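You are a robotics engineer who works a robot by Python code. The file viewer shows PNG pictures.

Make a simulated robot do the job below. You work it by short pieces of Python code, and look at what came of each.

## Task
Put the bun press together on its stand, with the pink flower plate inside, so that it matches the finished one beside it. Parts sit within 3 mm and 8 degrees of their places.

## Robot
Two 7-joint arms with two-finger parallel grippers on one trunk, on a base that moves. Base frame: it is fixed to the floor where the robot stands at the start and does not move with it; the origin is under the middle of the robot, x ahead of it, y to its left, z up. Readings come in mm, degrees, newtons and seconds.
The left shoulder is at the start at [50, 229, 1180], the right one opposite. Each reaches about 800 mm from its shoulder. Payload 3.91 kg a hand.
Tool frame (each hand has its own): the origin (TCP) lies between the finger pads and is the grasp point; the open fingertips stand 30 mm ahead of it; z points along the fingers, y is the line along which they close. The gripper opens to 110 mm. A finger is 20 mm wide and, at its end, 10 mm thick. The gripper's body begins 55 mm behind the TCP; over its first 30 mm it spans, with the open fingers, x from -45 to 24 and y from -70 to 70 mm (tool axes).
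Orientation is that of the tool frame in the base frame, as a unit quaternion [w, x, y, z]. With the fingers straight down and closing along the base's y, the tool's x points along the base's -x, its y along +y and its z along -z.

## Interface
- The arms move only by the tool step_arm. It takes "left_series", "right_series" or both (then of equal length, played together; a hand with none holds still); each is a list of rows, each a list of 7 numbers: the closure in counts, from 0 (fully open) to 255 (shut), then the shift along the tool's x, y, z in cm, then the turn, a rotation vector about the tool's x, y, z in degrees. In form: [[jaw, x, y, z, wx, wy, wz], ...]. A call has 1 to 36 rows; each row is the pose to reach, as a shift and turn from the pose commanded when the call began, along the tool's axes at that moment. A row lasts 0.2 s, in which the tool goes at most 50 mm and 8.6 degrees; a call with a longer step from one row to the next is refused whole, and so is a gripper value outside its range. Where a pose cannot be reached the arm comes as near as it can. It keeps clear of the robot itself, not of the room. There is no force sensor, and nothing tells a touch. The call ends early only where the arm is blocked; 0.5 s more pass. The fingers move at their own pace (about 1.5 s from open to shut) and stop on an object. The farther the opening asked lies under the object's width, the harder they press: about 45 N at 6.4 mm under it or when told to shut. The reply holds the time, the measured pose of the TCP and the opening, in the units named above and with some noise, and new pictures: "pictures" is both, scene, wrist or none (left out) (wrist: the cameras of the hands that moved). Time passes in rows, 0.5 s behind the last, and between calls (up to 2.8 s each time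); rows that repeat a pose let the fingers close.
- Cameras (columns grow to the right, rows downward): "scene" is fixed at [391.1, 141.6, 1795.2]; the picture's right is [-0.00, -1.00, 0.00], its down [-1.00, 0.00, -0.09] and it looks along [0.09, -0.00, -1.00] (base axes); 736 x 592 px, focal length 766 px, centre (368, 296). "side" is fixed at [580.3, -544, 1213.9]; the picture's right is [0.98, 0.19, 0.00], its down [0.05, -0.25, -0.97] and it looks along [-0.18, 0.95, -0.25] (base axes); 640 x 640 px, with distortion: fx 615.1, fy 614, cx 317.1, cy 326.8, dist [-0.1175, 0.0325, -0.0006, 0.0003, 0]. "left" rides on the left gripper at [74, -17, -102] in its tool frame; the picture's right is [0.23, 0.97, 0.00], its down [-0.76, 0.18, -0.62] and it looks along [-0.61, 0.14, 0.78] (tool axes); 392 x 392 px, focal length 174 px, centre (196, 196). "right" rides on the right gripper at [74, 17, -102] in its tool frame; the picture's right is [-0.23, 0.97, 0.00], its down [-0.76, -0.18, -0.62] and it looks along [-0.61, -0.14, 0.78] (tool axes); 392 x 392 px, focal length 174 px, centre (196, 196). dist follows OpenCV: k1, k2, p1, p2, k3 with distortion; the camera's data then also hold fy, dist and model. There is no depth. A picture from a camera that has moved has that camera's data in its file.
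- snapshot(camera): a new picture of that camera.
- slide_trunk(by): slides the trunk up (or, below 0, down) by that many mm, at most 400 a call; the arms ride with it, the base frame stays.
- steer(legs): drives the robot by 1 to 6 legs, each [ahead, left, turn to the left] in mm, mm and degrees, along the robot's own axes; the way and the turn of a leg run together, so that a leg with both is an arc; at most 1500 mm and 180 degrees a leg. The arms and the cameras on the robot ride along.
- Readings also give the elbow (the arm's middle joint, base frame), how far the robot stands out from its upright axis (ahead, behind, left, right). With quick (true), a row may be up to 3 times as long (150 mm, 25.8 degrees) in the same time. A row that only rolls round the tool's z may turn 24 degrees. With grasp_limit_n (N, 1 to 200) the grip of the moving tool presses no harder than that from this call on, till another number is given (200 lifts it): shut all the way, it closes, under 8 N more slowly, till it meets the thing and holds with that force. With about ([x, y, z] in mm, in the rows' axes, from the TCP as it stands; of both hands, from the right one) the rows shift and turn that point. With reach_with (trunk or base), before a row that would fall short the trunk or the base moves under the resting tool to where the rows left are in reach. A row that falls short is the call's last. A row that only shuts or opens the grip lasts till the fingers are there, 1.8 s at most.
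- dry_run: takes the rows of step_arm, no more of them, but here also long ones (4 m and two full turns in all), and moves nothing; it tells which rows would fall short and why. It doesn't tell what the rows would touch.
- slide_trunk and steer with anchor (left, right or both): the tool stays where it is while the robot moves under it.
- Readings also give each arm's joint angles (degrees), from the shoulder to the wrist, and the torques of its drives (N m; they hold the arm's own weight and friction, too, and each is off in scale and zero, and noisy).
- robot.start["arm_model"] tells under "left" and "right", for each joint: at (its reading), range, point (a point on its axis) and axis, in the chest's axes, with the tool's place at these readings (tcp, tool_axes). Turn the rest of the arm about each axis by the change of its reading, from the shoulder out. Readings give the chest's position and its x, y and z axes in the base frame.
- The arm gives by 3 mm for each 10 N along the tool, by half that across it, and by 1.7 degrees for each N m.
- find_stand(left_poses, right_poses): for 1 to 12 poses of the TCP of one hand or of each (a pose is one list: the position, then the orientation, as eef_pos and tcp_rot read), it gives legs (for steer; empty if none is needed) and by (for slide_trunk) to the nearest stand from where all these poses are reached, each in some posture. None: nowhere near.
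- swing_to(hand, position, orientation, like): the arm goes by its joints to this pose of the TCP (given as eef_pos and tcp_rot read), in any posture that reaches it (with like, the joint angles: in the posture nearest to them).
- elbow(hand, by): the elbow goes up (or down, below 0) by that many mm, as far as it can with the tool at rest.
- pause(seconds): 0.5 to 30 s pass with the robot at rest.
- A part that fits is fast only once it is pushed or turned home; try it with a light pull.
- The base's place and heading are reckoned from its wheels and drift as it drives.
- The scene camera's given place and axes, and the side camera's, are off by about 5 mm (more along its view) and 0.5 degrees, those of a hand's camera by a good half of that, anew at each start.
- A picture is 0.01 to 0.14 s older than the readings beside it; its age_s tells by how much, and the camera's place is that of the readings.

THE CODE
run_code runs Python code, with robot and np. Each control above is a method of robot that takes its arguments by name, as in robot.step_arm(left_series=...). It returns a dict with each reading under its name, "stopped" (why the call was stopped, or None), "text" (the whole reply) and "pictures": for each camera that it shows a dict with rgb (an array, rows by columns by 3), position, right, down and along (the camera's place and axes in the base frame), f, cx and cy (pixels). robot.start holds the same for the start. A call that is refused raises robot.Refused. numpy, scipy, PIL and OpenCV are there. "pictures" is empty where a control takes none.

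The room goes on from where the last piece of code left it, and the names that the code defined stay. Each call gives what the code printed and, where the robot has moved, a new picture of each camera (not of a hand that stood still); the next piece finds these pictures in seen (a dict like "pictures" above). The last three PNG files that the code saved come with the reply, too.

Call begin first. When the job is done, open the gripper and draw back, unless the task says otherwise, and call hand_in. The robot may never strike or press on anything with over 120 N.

Request:
begin()

```text
The code runs in /workdir/runs/start0.
time_s: 0.0
left_eef_pos: [421.4, 397.4, 1122.6]
left_tcp_rot: [0.0, 0.0, 1.0, 0.0]
left_grip_width: 109.8
left_joint angles: [-26.9, 119.2, 31.9, 98.4, 115.8, -87.8, 22.5]
left_joint torques: [7.28, 8.37, 5.72, -2.14, 0.03, -0.02, 0.04]
left_elbow: [139.9, 493.9, 1317.4]
right_eef_pos: [413.6, -49.3, 1160.9]
right_tcp_rot: [0.0, -0.001, 1.0, 0.0]
right_grip_width: 110.0
right_joint angles: [96.5, 18.9, -66.3, 95.4, -80.7, 114.9, -100.1]
right_joint torques: [12.34, 2.22, 5.56, -1.61, -0.15, -0.14, -0.06]
right_elbow: [345.1, -313.1, 1223.5]
trunk travel left (down, up): [-400.0, 103.0]
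robot x, y, heading: [-3.1, 2.7, 0.2]
stands out: [467.0, 295.0, 565.0, 378.0]
chest position: [0.0, 0.2, 1180.1]
chest axes: [[1.0, 0.0, 0.0], [0.0, 1.0, 0.0], [0.0, 0.0, 1.0]]
at 0 s; pictures: scene, right, left, side
```

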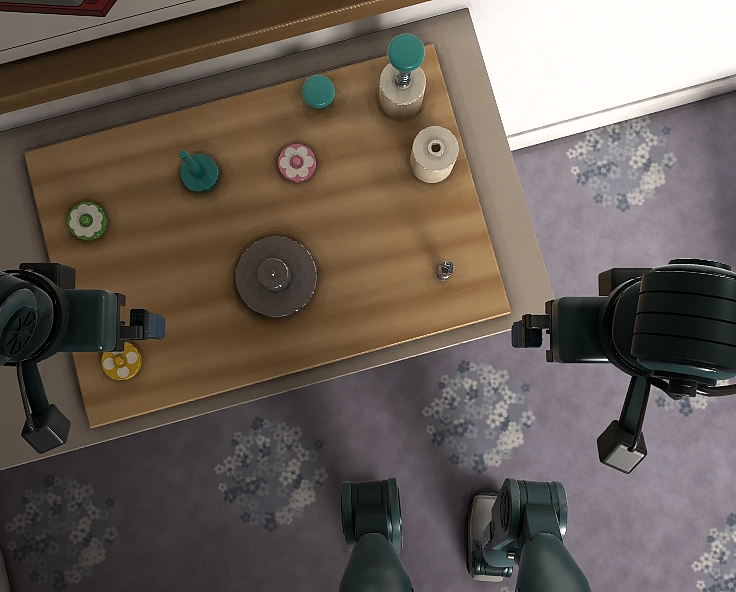

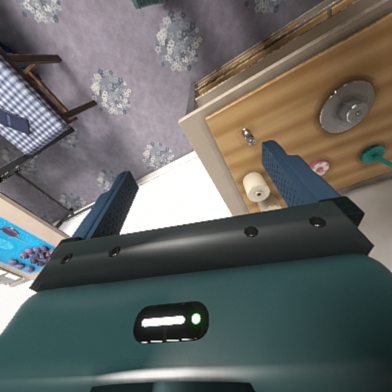

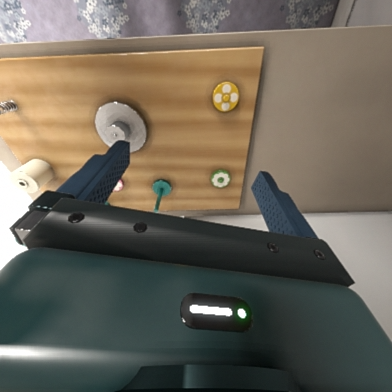

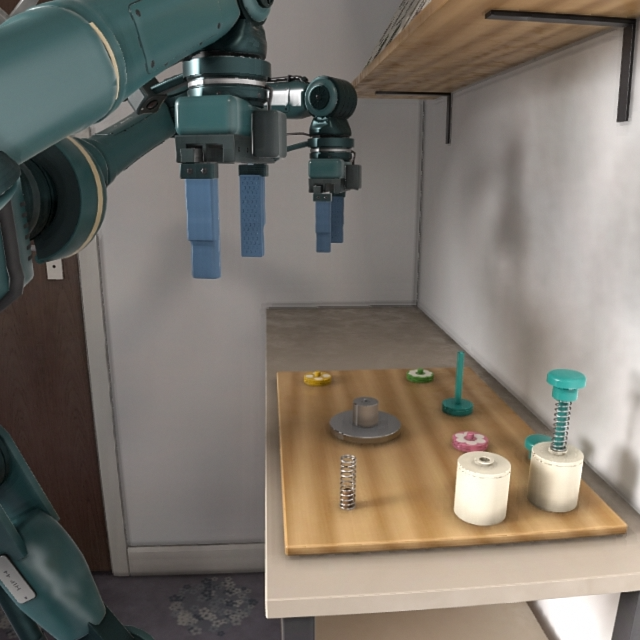

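```python
from PIL import Image
import cv2, json
print(robot.start.keys())
for k,v in robot.start.items():
    if k not in('pictures','text'): print(k, v)
P=robot.start['pictures']
for k,v in P.items():
    print(k,{a:b for a,b in v.items() if a!='rgb'})
def crop(img,x0,y0,x1,y1,s,name):
    im=Image.fromarray(np.asarray(img,dtype=np.uint8)).crop((x0,y0,x1,y1)).resize((int((x1-x0)*s),int((y1-y0)*s)),Image.BICUBIC); im.save(name)
crop(P['side']['rgb'],420,330,620,550,5,'a.png')
crop(P['side']['rgb'],290,350,450,530,5,'b.png')
crop(P['scene']['rgb'],160,20,480,330,3.3,'c.png')
```

```text
dict_keys(['stopped', 'text', 'time_s', 'left_eef_pos', 'left_tcp_rot', 'left_grip_width', 'left_joint angles', 'left_joint torques', 'left_elbow', 'right_eef_pos', 'right_tcp_rot', 'right_grip_width', 'right_joint angles', 'right_joint torques', 'right_elbow', 'trunk travel left (down, up)', 'robot x, y, heading', 'stands out', 'chest position', 'chest axes', 'pictures', 'arm_model'])
stopped None
time_s 0.0
left_eef_pos [421.4, 397.4, 1122.6]
left_tcp_rot [0.0, 0.0, 1.0, 0.0]
left_grip_width 109.8
left_joint angles [-26.9, 119.2, 31.9, 98.4, 115.8, -87.8, 22.5]
left_joint torques [7.28, 8.37, 5.72, -2.14, 0.03, -0.02, 0.04]
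left_elbow [139.9, 493.9, 1317.4]
right_eef_pos [413.6, -49.3, 1160.9]
right_tcp_rot [0.0, -0.001, 1.0, 0.0]
right_grip_width 110.0
right_joint angles [96.5, 18.9, -66.3, 95.4, -80.7, 114.9, -100.1]
right_joint torques [12.34, 2.22, 5.56, -1.61, -0.15, -0.14, -0.06]
right_elbow [345.1, -313.1, 1223.5]
trunk travel left (down, up) [-400.0, 103.0]
robot x, y, heading [-3.1, 2.7, 0.2]
stands out [467.0, 295.0, 565.0, 378.0]
chest position [0.0, 0.2, 1180.1]
chest axes [[1.0, 0.0, 0.0], [0.0, 1.0, 0.0], [0.0, 0.0, 1.0]]
arm_model {'left': {'at': [-26.95, 119.25, 31.89, 98.39, 115.77, -87.83, 22.55], 'range': [[-66.0, 170.0], [-23.0, 147.0], [-147.0, 147.0], [2.0, 144.0], [-164.0, 164.0], [-115.0, 115.0], [-172.0, 172.0]], 'point': [[50.0, 164.6, 0.0], [50.0, 229.0, 0.0], [70.6, 310.1, 40.5], [138.0, 494.3, 135.5], [233.8, 474.1, 140.6], [422.1, 396.0, 132.9], [422.1, 396.0, 77.9]], 'axis': [[0.0, -1.0, 0.0], [0.8914, 0.0, -0.4532], [-0.2214, -0.8725, -0.4356], [0.1352, 0.4149, -0.8998], [-0.9231, 0.3826, 0.0378], [-0.3829, -0.9238, -0.0003], [-0.0003, -0.0002, 1.0]], 'slides': [False, False, False, False, False, False, False], 'tcp': [422.1, 396.1, -57.1], 'tool_axes': [[-1.0, -0.0006, -0.0003], [-0.0006, 1.0, 0.0002], [0.0003, 0.0002, -1.0]]}, 'right': {'at': [96.46, 18.85, -66.3, 95.35, -80.71, 114.89, -100.15], 'range': [[-66.0, 170.0], [-23.0, 147.0], [-147.0, 147.0], [2.0, 144.0], [-164.0, 164.0], [-115.0, 115.0], [-172.0, 172.0]], 'point': [[50.0, -164.6, 0.0], [50.0, -229.0, 0.0], [137.5, -259.0, 9.9], [346.5, -311.8, 41.7], [381.0, -230.9, 85.0], [413.6, -48.8, 170.9], [413.6, -48.8, 115.9]], 'axis': [[0.0, -1.0, 0.0], [0.1126, 0.0, -0.9936], [0.9403, -0.3231, 0.1065], [-0.2322, -0.3805, 0.8952], [0.1599, 0.8929, 0.421], [-0.9843, 0.1763, 0.0], [0.0, 0.0001, -1.0]],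 'slides': [False, False, False, False, False, False, False], 'tcp': [413.6, -48.8, -19.1], 'tool_axes': [[-1.0, 0.0001, 0.0], [0.0001, 1.0, 0.0001], [0.0, 0.0001, -1.0]]}}
scene {'position': array([ 391.1,  141.6, 1795.2]), 'right': array([-8.e-04, -1.e+00,  0.e+00]), 'down': array([-9.958e-01,  8.000e-04, -9.150e-02]), 'along': array([ 9.150e-02, -1.000e-04, -9.958e-01]), 'f': 765.6, 'cx': 368.0, 'cy': 296.0, 'age_s': 0.107}
right {'position': array([ 340.6,  -32.3, 1263.6]), 'right': array([ 2.267e-01,  9.739e-01, -7.000e-04]), 'down': array([ 0.7614, -0.1767,  0.6238]), 'along': array([ 0.6074, -0.142 , -0.7816]), 'f': 174.2, 'cx': 196.0, 'cy': 196.0, 'age_s': 0.093}
left {'position': array([ 349.5,  378.8, 1224.7]), 'right': array([-0.2266,  0.9739, -0.0011]), 'down': array([0.7609, 0.1778, 0.6239]), 'along': array([ 0.6079,  0.1406, -0.7815]), 'f': 174.2, 'cx': 196.0, 'cy': 196.0, 'age_s': 0.098}
side {'position': array([ 580.3, -544. , 1213.9]), 'right': array([0.9825, 0.186 , 0.    ]), 'down': array([ 0.0468, -0.2471, -0.9678]), 'along': array([-0.1801,  0.951 , -0.2515]), 'f': 615.1, 'cx': 317.1, 'cy': 326.8, 'fy': 614.0, 'dist': array([-0.1175,  0.0325, -0.0006,  0.0003,  0.    ]), 'model': 'radial', 'age_s': 0.084}
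at 0 s; pictures: a.png, b.png, c.png
```

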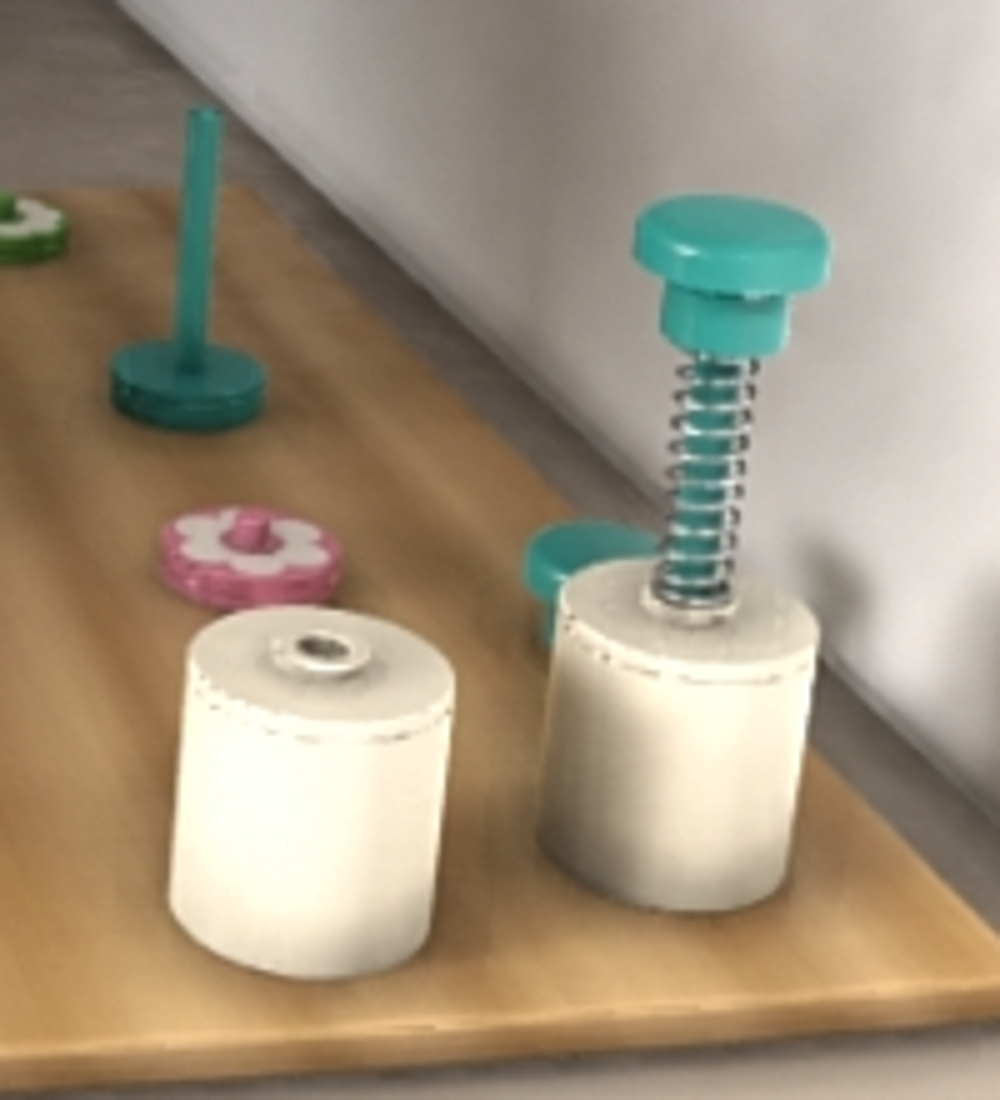

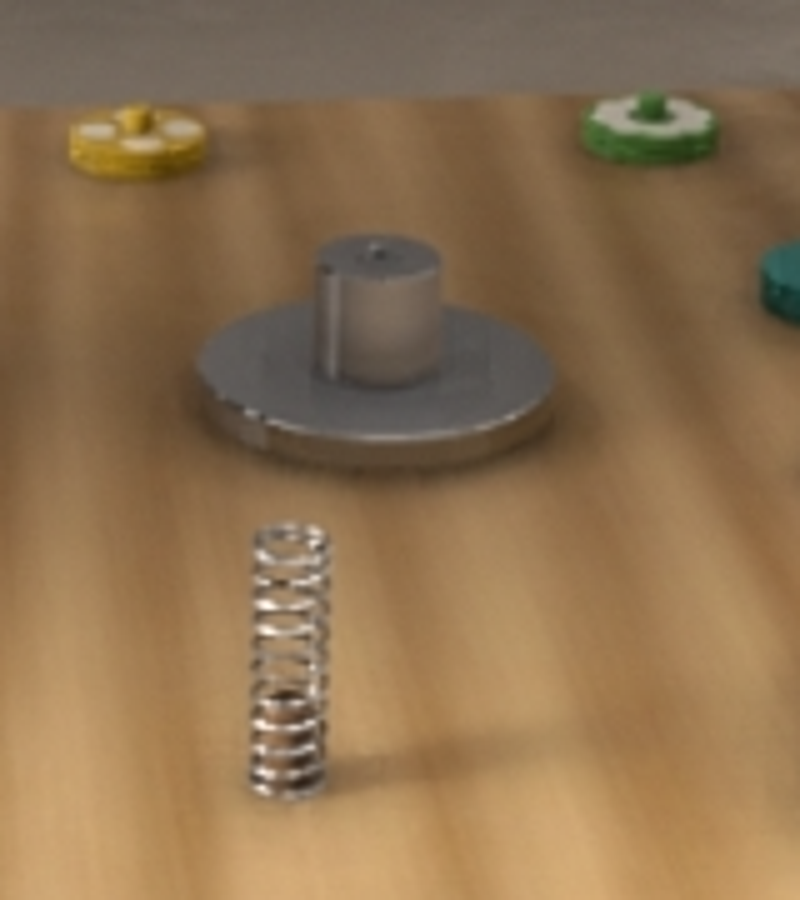

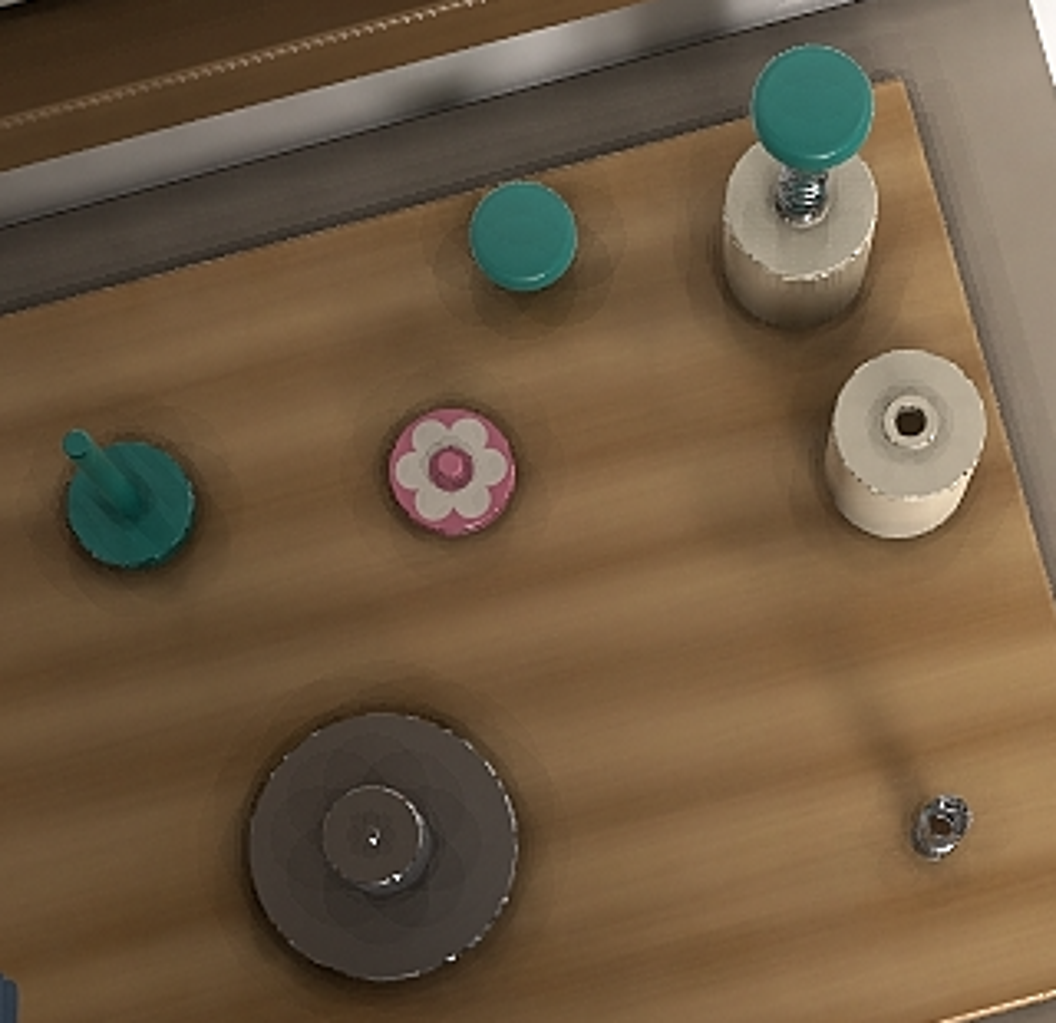

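```python
from scipy.spatial.transform import Rotation as Rot
from scipy.optimize import least_squares
def ray(c,u,v):
    fx=c['f']; fy=c.get('fy',fx)
    if 'dist' in c and c['dist'] is not None:
        K=np.array([[fx,0,c['cx']],[0,fy,c['cy']],[0,0,1.]])
        x,y=cv2.undistortPoints(np.array([[[u,v]]],float),K,np.array(c['dist'],float))[0,0]
    else:
        x=(u-c['cx'])/fx;y=(v-c['cy'])/fy
    d=np.array(c['right'])*x+np.array(c['down'])*y+np.array(c['along'])
    return np.array(c['position'],float),d/np.linalg.norm(d)
def proj(c,p):
    p=np.atleast_2d(p)-np.array(c['position'])
    x=p@np.array(c['right']);y=p@np.array(c['down']);z=p@np.array(c['along'])
    x=x/z;y=y/z
    if 'dist' in c and c['dist'] is not None:
        k1,k2,p1,p2,k3=c['dist'];r2=x*x+y*y;k=1+k1*r2+k2*r2**2+k3*r2**3
        x,y=x*k+2*p1*x*y+p2*(r2+2*x*x),y*k+p1*(r2+2*y*y)+2*p2*x*y
    return np.stack([c['cx']+c['f']*x,c['cy']+c.get('fy',c['f'])*y],-1).squeeze()
def tri(*obs):
    A=np.zeros((3,3));b=np.zeros(3);rs=[]
    for c,u,v in obs:
        o,d=ray(c,u,v);M=np.eye(3)-np.outer(d,d);A+=M;b+=M@o;rs.append((o,M))
    p=np.linalg.solve(A,b)
    return p.round(1),[round(float(np.linalg.norm(M@(p-o))),1) for o,M in rs]
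def onz(c,u,v,z):
    o,d=ray(c,u,v);return o+d*(z-o[2])/d[2]
S=P['scene'];D=P['side']
def sc(x,y):return (S,160+x/3.3,20+y/3.3)
def a(x,y):return (D,420+x/5,330+y/5)
def b(x,y):return (D,290+x/5,350+y/5)
print('rod top',tri(sc(77,443),a(204,111)))
print('plunger disc top',tri(sc(128,499),a(191,368)))
print('pink peg top',tri(sc(452,464),a(253,517)))
print('barrel hole',tri(sc(910,422),a(321,648)))
print('fin cap top',tri(sc(813,102),a(733,228)))
print('cap top',tri(sc(523,233),a(600,550)))
print('stand pin',tri(sc(373,836),b(377,252)))
print('spring top',tri(sc(945,820),b(292,541)))
print('board corner near right',tri((S,510,313),(D,286,548)))
print('board corner far right',tri((S,434,44),(D,628,528)))
print('board corner near left',tri((S,91,427),(D,277,372)))
print('yellow',tri((S,120,360),b(139,110)))
print('green',tri((S,86,220),b(652,97)))
```

```text
rod top (array([629. , 349.8, 949.1]), [0.7, 0.7])
plunger disc top (array([630.4, 350.4, 867.1]), [0.9, 0.9])
pink peg top (array([642.4, 228.7, 873. ]), [0.7, 0.7])
barrel hole (array([645.4,  62. , 917.6]), [0.6, 0.6])
fin cap top (array([ 727.4,  100.2, 1002.9]), [0.0, 0.0])
cap top (array([727.8, 202.1, 881.7]), [0.6, 0.6])
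stand pin (array([498.9, 253. , 901. ]), [1.3, 1.3])
spring top (array([503. ,  50.3, 912.9]), [1.2, 1.2])
board corner near right (array([454.6, -34.4, 851.5]), [2.1, 2.1])
board corner far right (array([800.9,  57. , 850.9]), [0.1, 0.1])
board corner near left (array([315.8, 476.9, 856.2]), [2.4, 2.4])
yellow (array([397.2, 438.5, 874.2]), [1.7, 1.7])
green (array([568.7, 485.3, 873.9]), [0.4, 0.4])
at 0 s; pictures: none, as the robot has not moved
```

```python
import time
def plane(c,p1,p2):
    o,d1=ray(c,*p1);_,d2=ray(c,*p2);n=np.cross(d1,d2);n/=np.linalg.norm(n);return n,n@o
crop(S['rgb'],0,0,500,200,2,'a.png')
crop(D['rgb'],320,0,640,200,3,'b.png')
crop(D['rgb'],0,400,640,640,2,'c.png')
for p in [(0,470),(510,337),(470,8),(0,132)]: print(onz(S,*p,842).round(0))
q=[0,0,1,0]
poses=[[642,229,884]+q,[630,350,925]+q,[645,62,900]+q,[503,50,915]+q,[728,202,890]+q,[499,253,930]+q,[499,253,1120]+q]
print(robot.find_stand(left_poses=poses))
```

```text
[265. 592. 842.]
[427. -35. 842.]
[853.   9. 842.]
[689. 611. 842.]
{'stopped': None, 'text': 'legs: [[75.0, 0.0, 0.0], [0.0, 0.0, -30.0]]\nby: 0.0', 'legs': [[75.0, 0.0, 0.0], [0.0, 0.0, -30.0]], 'by': 0.0, 'pictures': {}}
at 0 s; pictures: scene, side, a.png, b.png, c.png
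```

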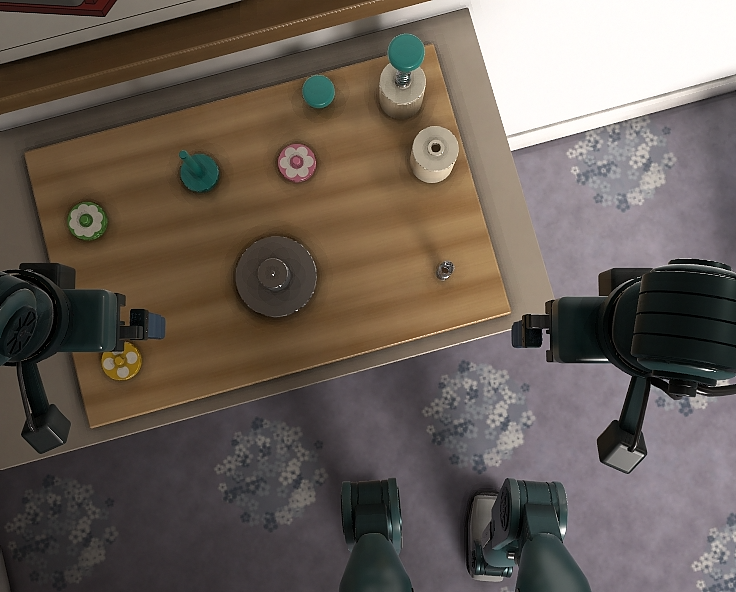

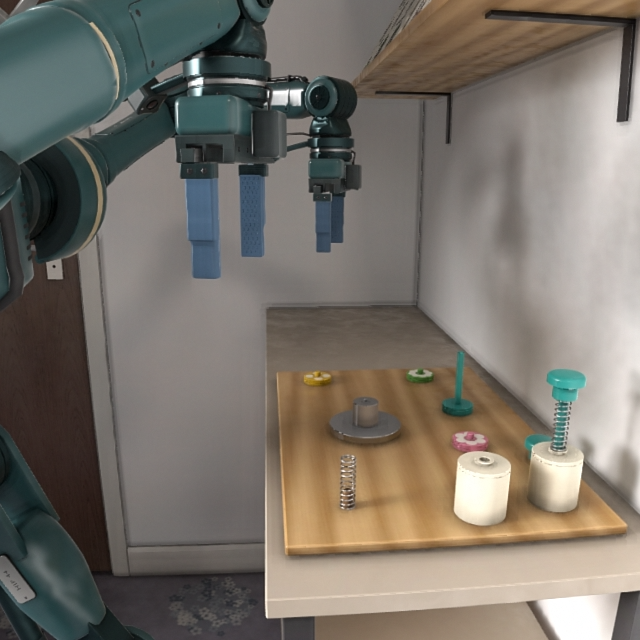

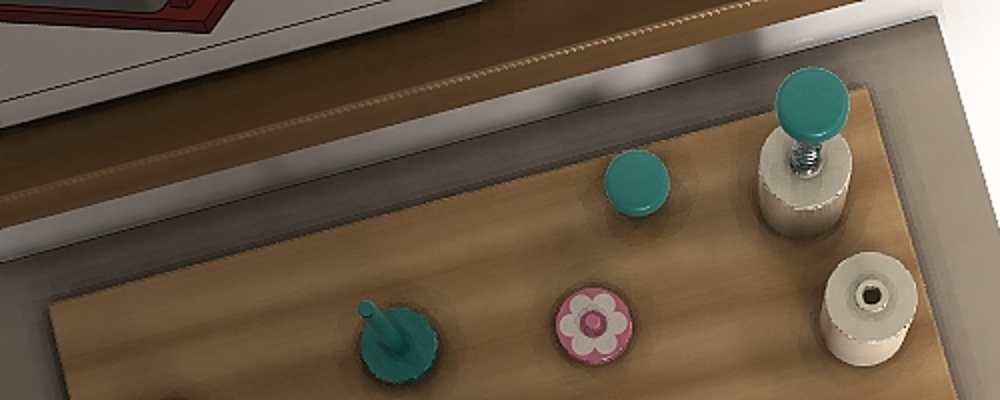

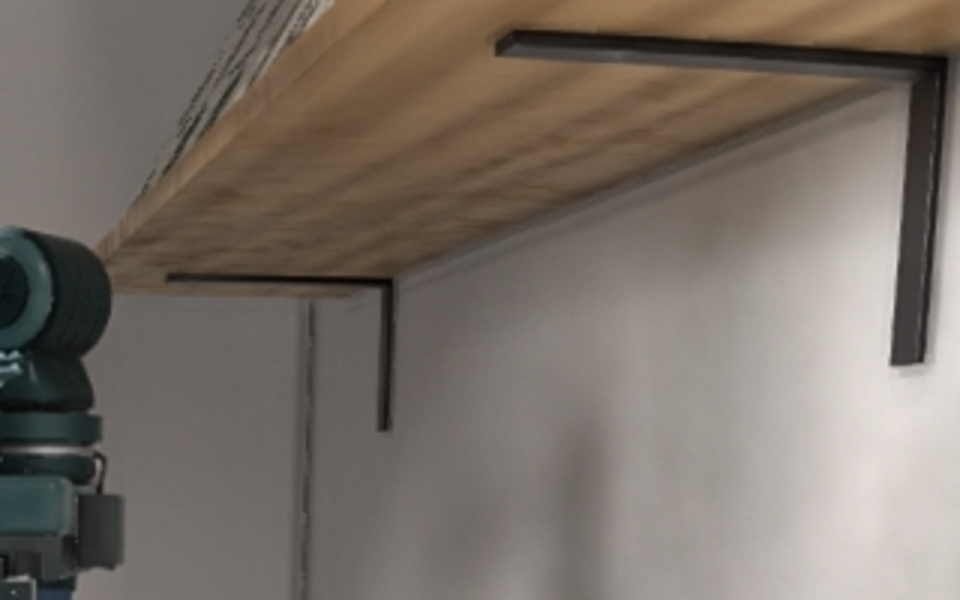

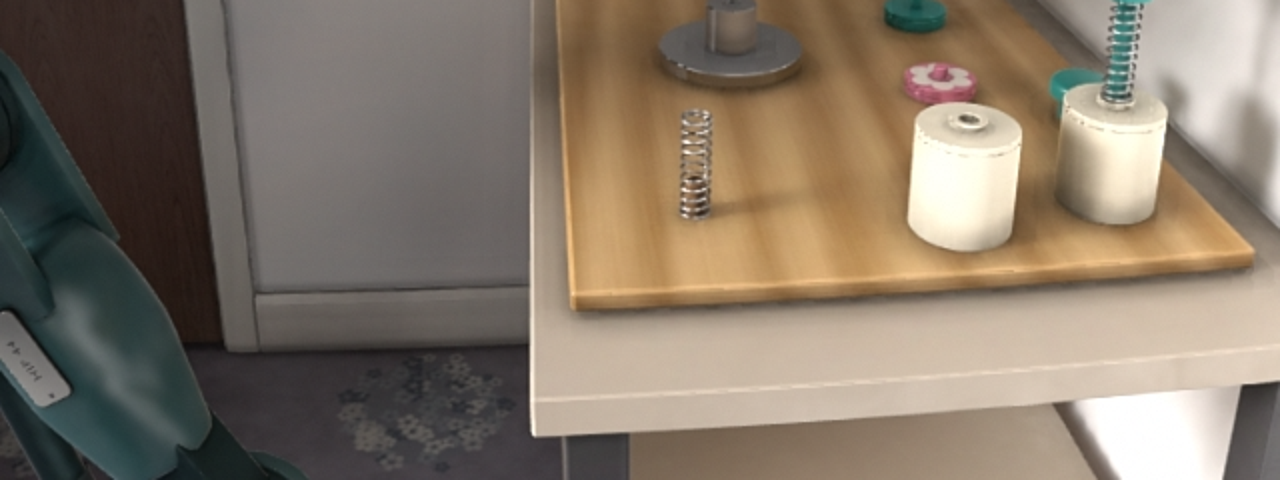

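```python
n1,c1=plane(S,(0,113),(430,1)); n2,c2=plane(D,(320+115/3,255/3),(320+380/3,0))
U=np.array([0.965,0.262,0]);W=np.array([-0.262,0.965,0])
for w in (-100,100,400):
    p=np.linalg.solve(np.array([n1,n2,W]),[c1,c2,w]);print(p.round(0),p@U)
def snap(cam,n=1):
    acc=None
    for i in range(n):
        r=robot.snapshot(camera=cam); c=r['pictures'][cam]
        acc=c['rgb'].astype(float) if acc is None else acc+c['rgb']
    c=dict(c);c['rgb']=acc/n
    return c
t=time.time()
r=robot.snapshot(camera='side');print(r.keys(), r['text'])
D0=snap('side',8);S0=snap('scene',8);print(time.time()-t)
def crop(img,x0,y0,x1,y1,s,name,gam=1.0):
    im=np.asarray(img,float)
    if gam!=1: im=255*(im/255)**gam
    im=Image.fromarray(im.clip(0,255).astype(np.uint8)).crop((x0,y0,x1,y1)).resize((int((x1-x0)*s),int((y1-y0)*s)),Image.LANCZOS); im.save(name)
crop(D0['rgb'],320,385,410,455,11,'a.png',0.8)
crop(S0['rgb'],225,225,325,325,10,'b.png',0.6)
crop(D0['rgb'],430,340,510,470,8,'c.png',0.8)
```

```text
[ 606.   61. 1385.] 600.9755520588816
[ 555.  254. 1384.] 601.7156055446646
[ 477.  544. 1383.] 602.8256857733392
dict_keys(['stopped', 'text', 'taken', 'pictures']) taken
24.517330408096313
at 0 s; pictures: a.png, b.png, c.png
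```

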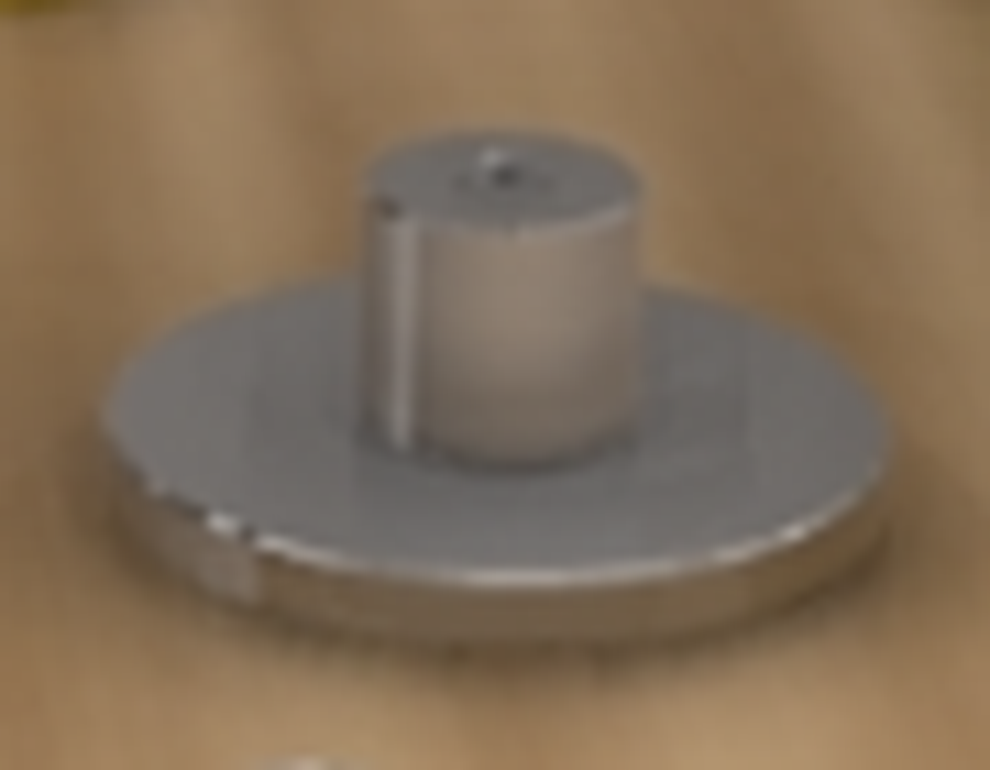

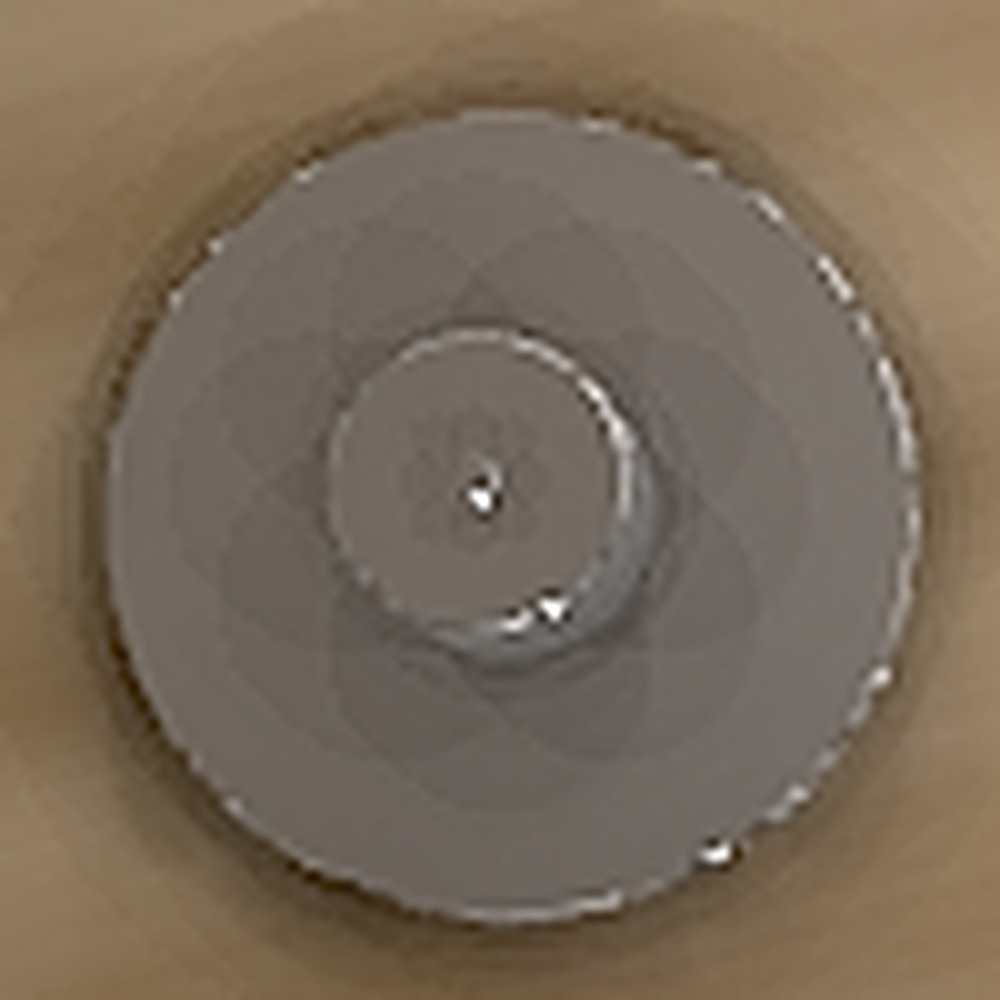

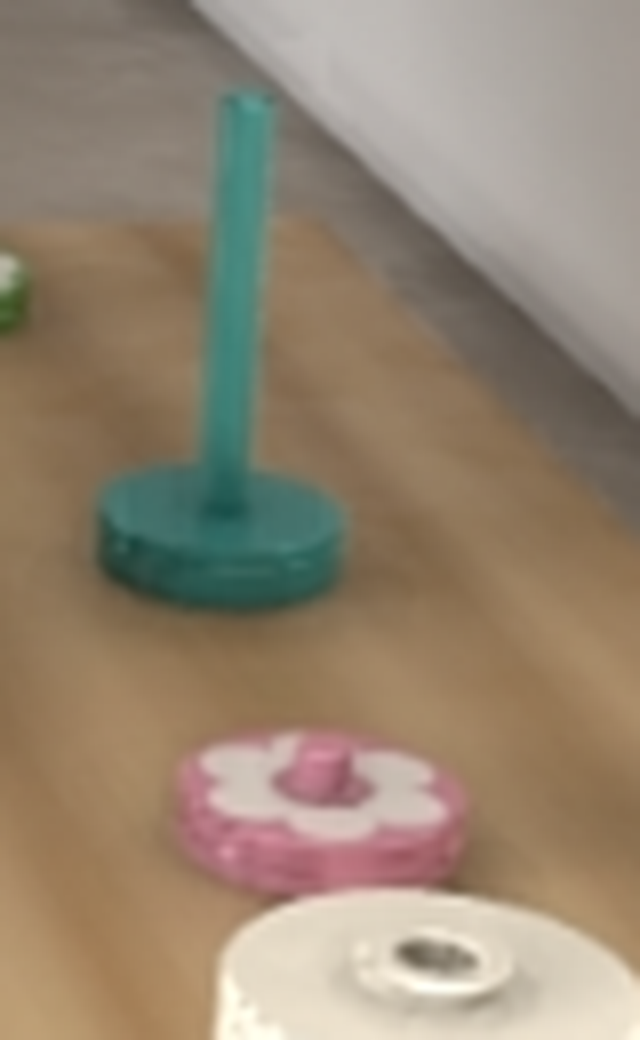

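```python
def q2R(q): return Rot.from_quat([q[1],q[2],q[3],q[0]]).as_matrix()
def R2q(R):
    x,y,z,w=Rot.from_matrix(R).as_quat(); return [float(w),float(x),float(y),float(z)]
RD=np.diag([-1.,1,-1])
def Rz(d): return Rot.from_euler('z',d,degrees=True).as_matrix()
def Ry(d): return Rot.from_euler('y',d,degrees=True).as_matrix()
def Rx(d): return Rot.from_euler('x',d,degrees=True).as_matrix()
def down(yaw=0): return Rz(yaw)@RD
last=dict(robot.start)
cmd={};jaw={'left':0,'right':0}
def meas(h,r=None):
    r=r or last; return np.array(r[h+'_eef_pos'],float),q2R(r[h+'_tcp_rot'])
def sync(h=None):
    for k in ([h] if h else ['left','right']): cmd[k]=meas(k)
sync()
def upd(r):
    for k,v in r.items():
        if k not in('pictures',): last[k]=v
    if r.get('stopped'): print('STOPPED:',r['stopped'])
    return r
def rows_to(h,p,R,j=None,step=25,ang=6,hold=0,p0R0=None,ease=True):
    p0,R0=p0R0 or cmd[h]
    j=jaw[h] if j is None else j
    d=R0.T@(np.array(p,float)-p0); w=Rot.from_matrix(R0.T@R).as_rotvec(degrees=True)
    n=max(1,int(np.ceil(max(np.linalg.norm(d)/step,np.linalg.norm(w)/ang))))
    return [[j]+list(map(float,d*s/10))+list(map(float,w*s)) for s in [ (i+1)/n for i in range(n)]+[1]*hold]
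def state(h):
    p,R=meas(h);pc,Rc=cmd[h]
    e=Rot.from_matrix(R@Rc.T).as_rotvec(degrees=True)
    print(h,'t',last['time_s'],'pos',p,'err',(p-pc).round(1),'rot err',e.round(2),'w',last[h+'_grip_width'],'elbow',last[h+'_elbow'],'chest z',last['chest position'][2])
def move(h,p=None,R=None,j=None,step=25,ang=6,hold=1,quiet=False,**kw):
    p=cmd[h][0] if p is None else np.array(p,float); R=cmd[h][1] if R is None else R
    if j is not None: jaw[h]=j
    while True:
        rows=rows_to(h,p,R,None,step,ang,hold)
        part=rows[:36]
        r=upd(robot.step_arm(**{h+'_series':part},**kw))
        l=part[-1];p0,R0=cmd[h]
        cmd[h]=(p0+R0@np.array(l[1:4])*10,R0@Rot.from_rotvec(l[4:7],degrees=True).as_matrix())
        if r.get('stopped'):
            print(r['text']); state(h); sync(h); raise RuntimeError('stopped')
        if len(rows)<=36: break
    if not quiet: state(h)
    return r
def dry(h,p,R):
    r=robot.dry_run(**{h+'_series':rows_to(h,p,R,step=50,ang=10)[:36]}); print(r['text']); return r
dry('left',[330,350,1070],down(0)); dry('right',[280,-280,1050],down(0))
```

```text
every row is in reach
every row is in reach
at 0 s; pictures: scene, side
```

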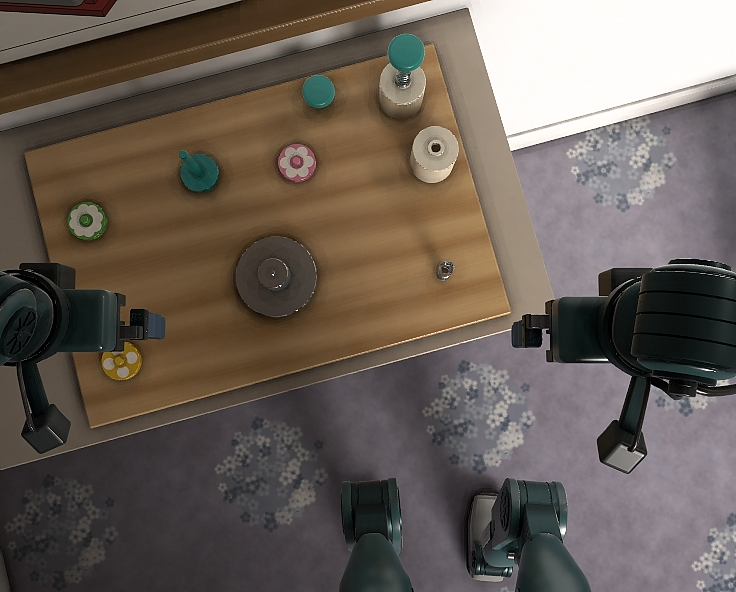

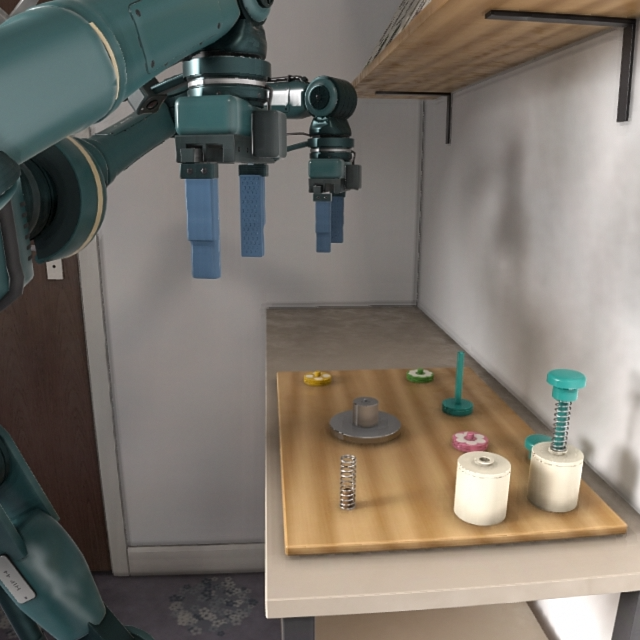

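```python
move('left',[330,350,1060],down(0)); move('right',[260,-280,1000],down(0))
for i in range(4):
    upd(robot.pause(seconds=0.5)); print(last['left_eef_pos'],last['left_tcp_rot'],last['left_grip_width'],last['robot x, y, heading'],last['left_joint torques'],last['left_joint angles'])
print(last['stands out'])
```

```text
left t 1.5 pos [ 329.6  349.5 1059.1] err [-0.4 -0.5 -0.9] rot err [ 0.11 -0.11  0.11] w 109.8 elbow [89.3, 529.1, 1252.9] chest z 1180.1
right t 4.3 pos [ 273.4 -258.3 1014.5] err [13.4 21.7 14.5] rot err [0.11 0.   0.11] w 110.0 elbow [138.5, -528.8, 1181.3] chest z 1177.0
[329.8, 349.6, 1059.3] [0.0, 0.0, 1.0, 0.0] 109.8 [-3.1, 2.7, 0.2] [4.74, 9.19, 5.5, -1.16, 0.03, -0.05, 0.05] [-14.8, 103.6, 23.5, 126.0, 105.5, -88.8, 40.4]
[329.8, 349.6, 1059.4] [0.0, 0.0, 1.0, 0.0] 109.8 [-3.1, 2.7, 0.2] [5.0, 9.01, 5.39, -1.19, 0.04, -0.03, 0.03] [-14.8, 103.7, 23.5, 126.0, 105.5, -88.8, 40.4]
[329.8, 349.6, 1059.4] [0.0, 0.0, 1.0, 0.0] 109.8 [-3.1, 2.7, 0.2] [4.71, 8.89, 5.47, -1.35, 0.04, -0.04, 0.05] [-14.8, 103.6, 23.5, 126.0, 105.5, -88.8, 40.4]
[329.8, 349.6, 1059.4] [0.0, 0.0, 1.0, 0.0] 109.8 [-3.1, 2.7, 0.2] [4.71, 8.86, 5.31, -1.2, 0.04, -0.04, 0.05] [-14.8, 103.6, 23.5, 126.0, 105.5, -88.8, 40.4]
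[378.0, 295.0, 598.0, 585.0]
at 6 s; pictures: scene, right, left, side
```

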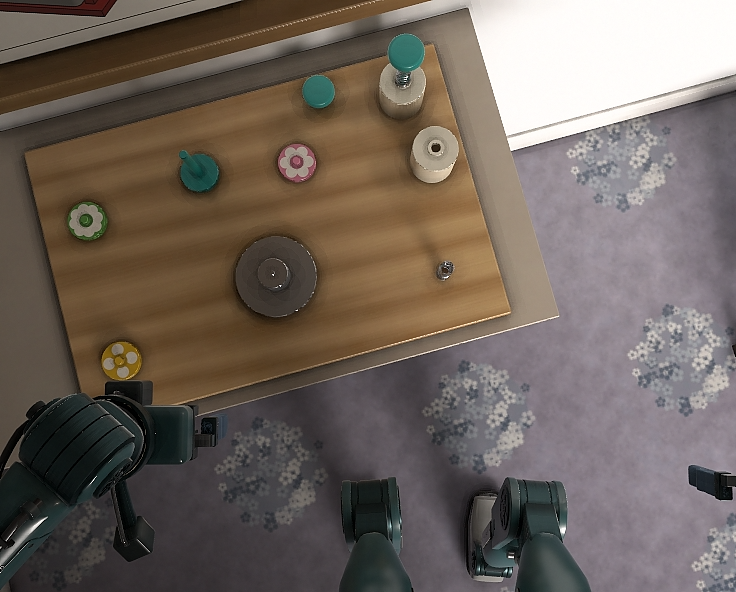

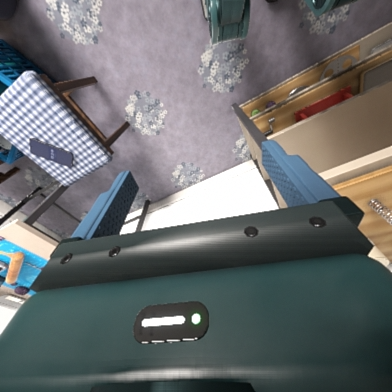

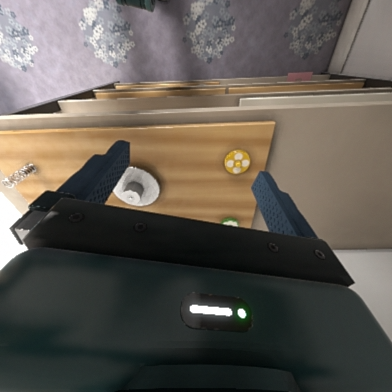

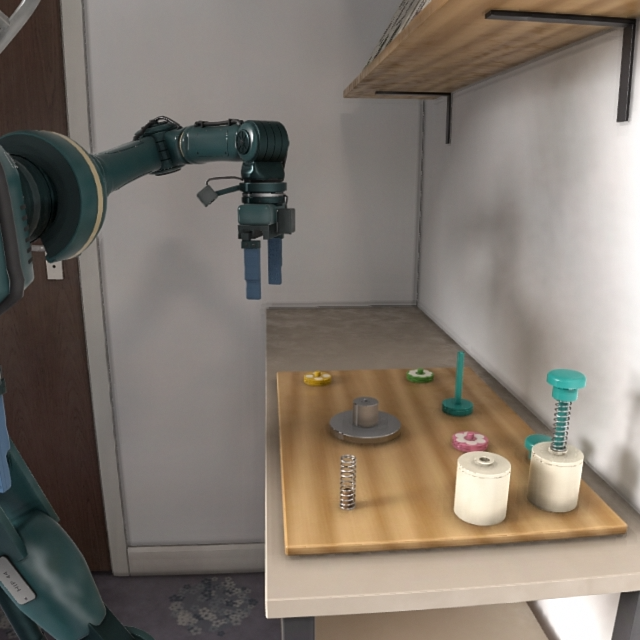

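```python
sync('right')
r=upd(robot.steer(legs=[[120,-20,0]])); print(r['text'])
upd(robot.pause(seconds=1)); sync()
for p in [[642,229,884],[630,350,925],[645,62,900],[503,50,915],[728,202,890],[499,253,930],[499,253,1080]]:
    print(p,end=' ');dry('left',p,down(15))
```

```text
time_s: 7.9
left_eef_pos: [449.1, 327.4, 1058.7]
left_tcp_rot: [0.0, -0.001, 1.0, 0.0]
left_grip_width: 109.8
left_joint angles: [-14.8, 103.6, 23.5, 126.0, 105.5, -88.8, 40.4]
left_joint torques: [4.75, 8.84, 5.56, -1.36, 0.04, -0.03, 0.0]
left_elbow: [209.4, 506.8, 1250.5]
right_eef_pos: [394.0, -279.2, 1016.2]
right_tcp_rot: [0.0, -0.001, 1.0, 0.0]
right_grip_width: 110.0
right_joint angles: [91.3, 76.9, -83.8, 143.9, -83.8, 94.1, -112.8]
right_joint torques: [5.39, 2.21, 4.28, -1.53, -0.13, -0.1, -0.07]
right_elbow: [260.9, -547.8, 1181.4]
trunk travel left (down, up): [-397.0, 106.0]
robot x, y, heading: [119.5, -23.6, 0.0]
stands out: [378.0, 295.0, 598.0, 585.0]
chest position: [121.0, -21.6, 1175.2]
chest axes: [[1.0, 0.0008, -0.0004], [-0.0008, 1.0, 0.0], [0.0004, 0.0, 1.0]]
[642, 229, 884] left hand would fall short: row 6 (row 6: joint 1, 2 at its end (1 is at the shoulder); short by 27.0 mm and 1.0 degrees; another posture of the arm reaches the last pose; with reach_with the robot looks for a place from which the rows are in reach)
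[630, 350, 925] every row is in reach
[645, 62, 900] left hand would fall short: row 6, 7, 8 (row 6: joint 1, 2 at its end (1 is at the shoulder); short by 27.0 mm and 1.0 degrees; another posture of the arm reaches the last pose; with reach_with the robot looks for a place from which the rows are in reach)
[503, 50, 915] left hand would fall short: row 6, 7 (row 6: joint 1, 2 at its end (1 is at the shoulder); short by 19.0 mm and 1.0 degrees; another posture of the arm reaches the last pose; with reach_with the robot looks for a place from which the rows are in reach)
[728, 202, 890] left hand would fall short: row 6, 7 (row 6: joint 1, 2 at its end (1 is at the shoulder); short by 49.0 mm and 2.0 degrees; another posture of the arm reaches the last pose; with reach_with the robot looks for a place from which the rows are in reach)
[499, 253, 930] every row is in reach
[499, 253, 1080] every row is in reach
at 9 s; pictures: scene, right, left, side
```

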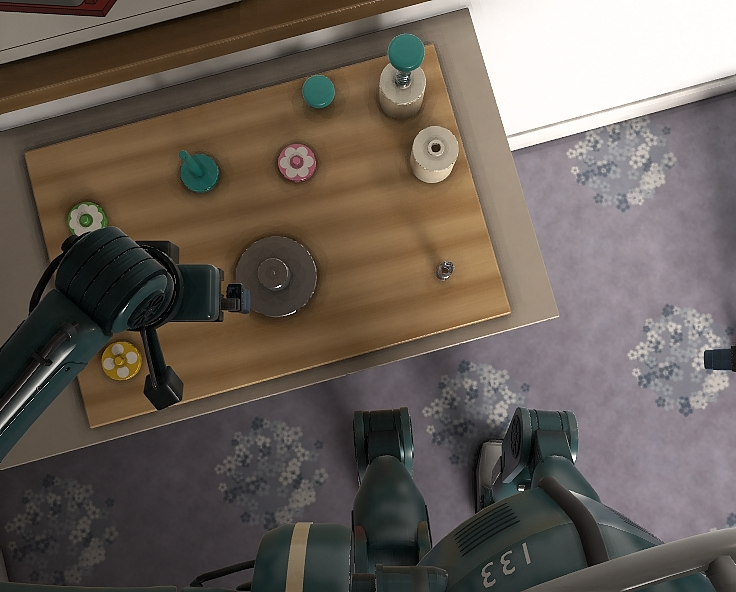

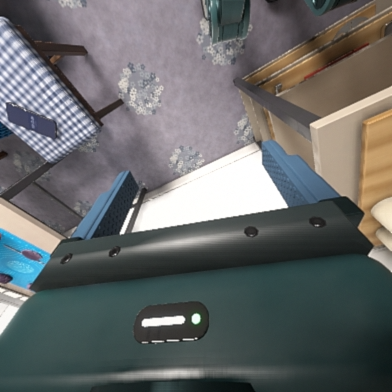

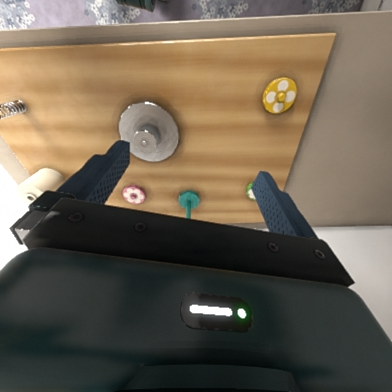

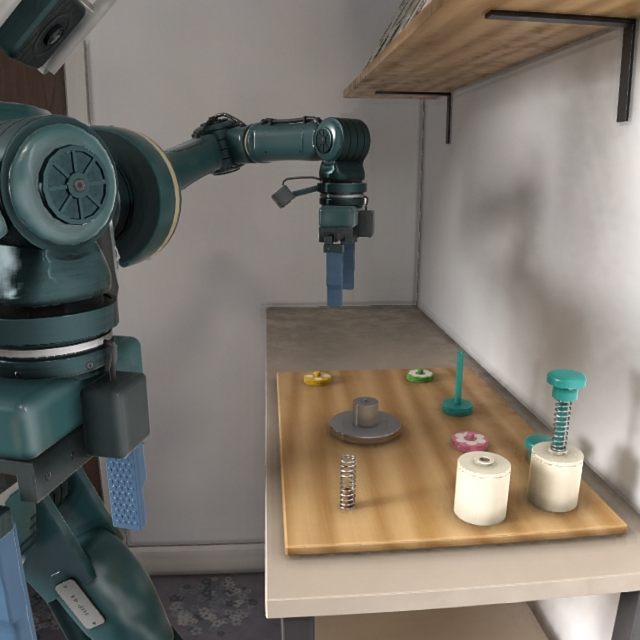

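```python
AM=robot.start['arm_model']
def fk(h,q,chest=None):
    m=AM[h];R=np.eye(3);t=np.zeros(3);pts=[];axs=[]
    for i in range(7):
        a=np.array(m['axis'][i]);a=a/np.linalg.norm(a);p=np.array(m['point'][i])
        pts.append(R@p+t);axs.append(R@a)
        Ri=Rot.from_rotvec(a*np.radians(q[i]-m['at'][i])).as_matrix()
        t=t+R@(p-Ri@p);R=R@Ri
    c=np.array(last['chest position']) if chest is None else np.array(chest);C=np.array(last['chest axes']).T
    return c+C@(R@np.array(m['tcp'])+t),C@R@np.array(m['tool_axes']).T,np.array([c+C@p for p in pts]),np.array([C@a for a in axs])
print(fk('left',last['left_joint angles'])[:3],last['left_eef_pos'])
def ik(h,p,R,q0,ez=None,chest=None):
    lo,hi=np.array(AM[h]['range']).T
    def f(q):
        pp,RR,pts,_=fk(h,q,chest)
        e=list(pp-p)+list(Rot.from_matrix(RR@R.T).as_rotvec(degrees=True)*3)+list((q-np.array(q0))*0.002)
        if ez is not None:e.append((pts[3][2]-ez)*0.02)
        return e
    s=least_squares(f,np.clip(q0,lo+1,hi-1),bounds=(lo,hi));pp,RR,pts,_=fk(h,s.x,chest)
    return s.x.round(0),round(np.linalg.norm(pp-p),1),pts[3].round(0)
for q0 in ([70,45,-66,95,-80,100,-100],[70,45,-66,95,100,-100,80]):
  for p in [[642,229,884],[630,350,925],[645,62,900],[503,50,915],[728,202,890],[499,253,930],[499,253,1080]]:
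    print(p,ik('left',np.array(p),down(15),q0,ez=(p[2]+190+1175)/2))
```

```text
(array([ 450.44861344,  327.40341039, 1057.80229162]), array([[-9.99998633e-01, -1.92948688e-03,  3.16708836e-04],
       [-1.92992856e-03,  9.99997926e-01, -1.20977843e-03],
       [-3.14253641e-04, -1.21020710e-03, -9.99999283e-01]]), array([[ 171.06832   ,  143.04      , 1175.2       ],
       [ 171.0168    ,  207.44      , 1175.2       ],
       [ 176.54038022,  297.79525875, 1196.34810917],
       [ 209.14886406,  506.88830131, 1248.44623771],
       [ 294.90029025,  459.49016298, 1251.88215558],
       [ 450.44810609,  327.56576042, 1247.80225127],
       [ 450.44645477,  327.49378444, 1192.80229839]])) [449.3, 327.3, 1058.9]
[642, 229, 884] (array([  78.,   43.,  -90.,   83.,  -98.,   81., -124.]), np.float64(0.0), array([ 404.,  406., 1124.]))
[630, 350, 925] (array([  80.,   58.,  -86.,   83.,  -95.,   85., -140.]), np.float64(0.0), array([ 351.,  459., 1145.]))
[645, 62, 900] (array([  82.,   21.,  -93.,   77.,  -96.,   82., -108.]), np.float64(0.0), array([ 465.,  299., 1132.]))
[503, 50, 915] (array([ 83.,  30., -96., 112., -99.,  84., -82.]), np.float64(0.0), array([ 448.,  343., 1140.]))
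[728, 202, 890] (array([  81.,   25.,  -90.,   52.,  -94.,   81., -137.]), np.float64(0.0), array([ 456.,  321., 1127.]))
[499, 253, 930] (array([  78.,   67.,  -87.,  121.,  -98.,   85., -111.]), np.float64(0.0), array([ 309.,  484., 1147.]))
[499, 253, 1080] (array([ 109.,   66.,  -94.,  119.,  -76.,   98., -111.]), np.float64(0.0), array([ 310.,  481., 1222.]))
[642, 229, 884] (array([ 78.,  43., -90.,  83.,  82., -81.,  56.]), np.float64(0.0), array([ 404.,  406., 1124.]))
[630, 350, 925] (array([ 80.,  58., -86.,  83.,  85., -85.,  40.]), np.float64(0.0), array([ 351.,  459., 1145.]))
[645, 62, 900] (array([ 82.,  21., -93.,  77.,  84., -82.,  72.]), np.float64(0.0), array([ 465.,  299., 1132.]))
[503, 50, 915] (array([ 83.,  30., -96., 112.,  81., -84.,  98.]), np.float64(0.0), array([ 448.,  343., 1140.]))
[728, 202, 890] (array([ 81.,  25., -91.,  52.,  86., -81.,  43.]), np.float64(0.0), array([ 456.,  321., 1127.]))
[499, 253, 930] (array([ 78.,  67., -87., 121.,  82., -85.,  69.]), np.float64(0.0), array([ 309.,  484., 1147.]))
[499, 253, 1080] (array([109.,  66., -94., 119., 104., -98.,  69.]), np.float64(0.0), array([ 310.,  481., 1222.]))
at 9 s; pictures: none, as the robot has not moved
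```

```python
q1,_,_=ik('left',np.array([450,300,1050]),down(15),[90,70,-90,120,95,-95,60],ez=1200);print(q1)
q0=np.array(last['left_joint angles'])
for s in np.linspace(0,1,9):
    p,R,pts,_=fk('left',q0+(q1-q0)*s);print(p.round(0),R[:,2].round(2),pts[3].round(0),pts[5].round(0))
```

```text
[ 113.   80. -100.  129.  101.  -97.   64.]
[ 450.  327. 1058.] [ 0. -0. -1.] [ 209.  507. 1248.] [ 450.  328. 1248.]
[ 442.  341. 1056.] [ 0.01 -0.03 -1.  ] [ 189.  512. 1236.] [ 440.  346. 1246.]
[ 436.  346. 1051.] [ 0.01 -0.06 -1.  ] [ 178.  515. 1218.] [ 433.  358. 1240.]
[ 433.  342. 1045.] [ 0.01 -0.1  -0.99] [ 176.  517. 1200.] [ 431.  361. 1234.]
[ 435.  331. 1041.] [ 0.01 -0.13 -0.99] [ 183.  518. 1185.] [ 433.  356. 1229.]
[ 438.  318. 1039.] [ 0.01 -0.14 -0.99] [ 196.  517. 1176.] [ 437.  345. 1227.]
[ 442.  306. 1041.] [ 0.   -0.12 -0.99] [ 212.  515. 1176.] [ 442.  329. 1229.]
[ 446.  298. 1045.] [-0.   -0.08 -1.  ] [ 228.  513. 1184.] [ 446.  312. 1235.]
[ 449.  296. 1053.] [ 0. -0. -1.] [ 240.  509. 1201.] [ 448.  297. 1243.]
at 9 s; pictures: none, as the robot has not moved
```

```python
r=upd(robot.swing_to(hand='left',position=[450,300,1050],orientation=R2q(down(15)),like=[float(x) for x in q1])); print(r['text'])
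upd(robot.pause(seconds=1)); cmd['left']=(np.array([450.,300,1050]),down(15)); state('left')
for p in [[642,229,884],[630,350,925],[645,62,900],[503,50,915],[728,202,890],[499,253,930],[499,253,1080]]:
    print(p,end=' ');dry('left',p,down(15))
```

```text
time_s: 13.8
left_eef_pos: [451.5, 300.8, 1050.9]
left_tcp_rot: [0.001, -0.13, 0.991, 0.0]
left_grip_width: 109.8
left_joint angles: [80.4, 80.5, -71.0, 129.4, 94.6, -98.2, 63.9]
left_joint torques: [4.38, 1.88, 4.89, 0.0, 0.03, -0.08, -0.01]
left_elbow: [239.4, 508.7, 1197.1]
right_eef_pos: [395.1, -278.7, 1016.8]
right_tcp_rot: [0.0, -0.001, 1.0, 0.0]
right_grip_width: 110.0
right_joint angles: [77.4, 76.8, -75.5, 144.3, -89.8, 93.6, -112.9]
right_joint torques: [4.6, 3.6, 3.67, -1.0, -0.04, -0.13, -0.09]
right_elbow: [258.4, -548.0, 1188.3]
trunk travel left (down, up): [-422.0, 81.0]
robot x, y, heading: [120.0, -23.7, 0.0]
stands out: [378.0, 295.0, 596.0, 587.0]
chest position: [120.0, -20.8, 1201.3]
chest axes: [[1.0, 0.0008, -0.0004], [-0.0008, 1.0, 0.0], [0.0004, 0.0, 1.0]]
left t 14.8 pos [ 451.5  300.8 1050.9] err [1.5 0.8 0.9] rot err [ 0.    0.   -0.05] w 109.8 elbow [239.4, 508.7, 1197.1] chest z 1202.8
[642, 229, 884] every row is in reach
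[630, 350, 925] every row is in reach
[645, 62, 900] every row is in reach
[503, 50, 915] every row is in reach
[728, 202, 890] every row is in reach
[499, 253, 930] every row is in reach
[499, 253, 1080] every row is in reach
at 15 s; pictures: scene, left, side
```

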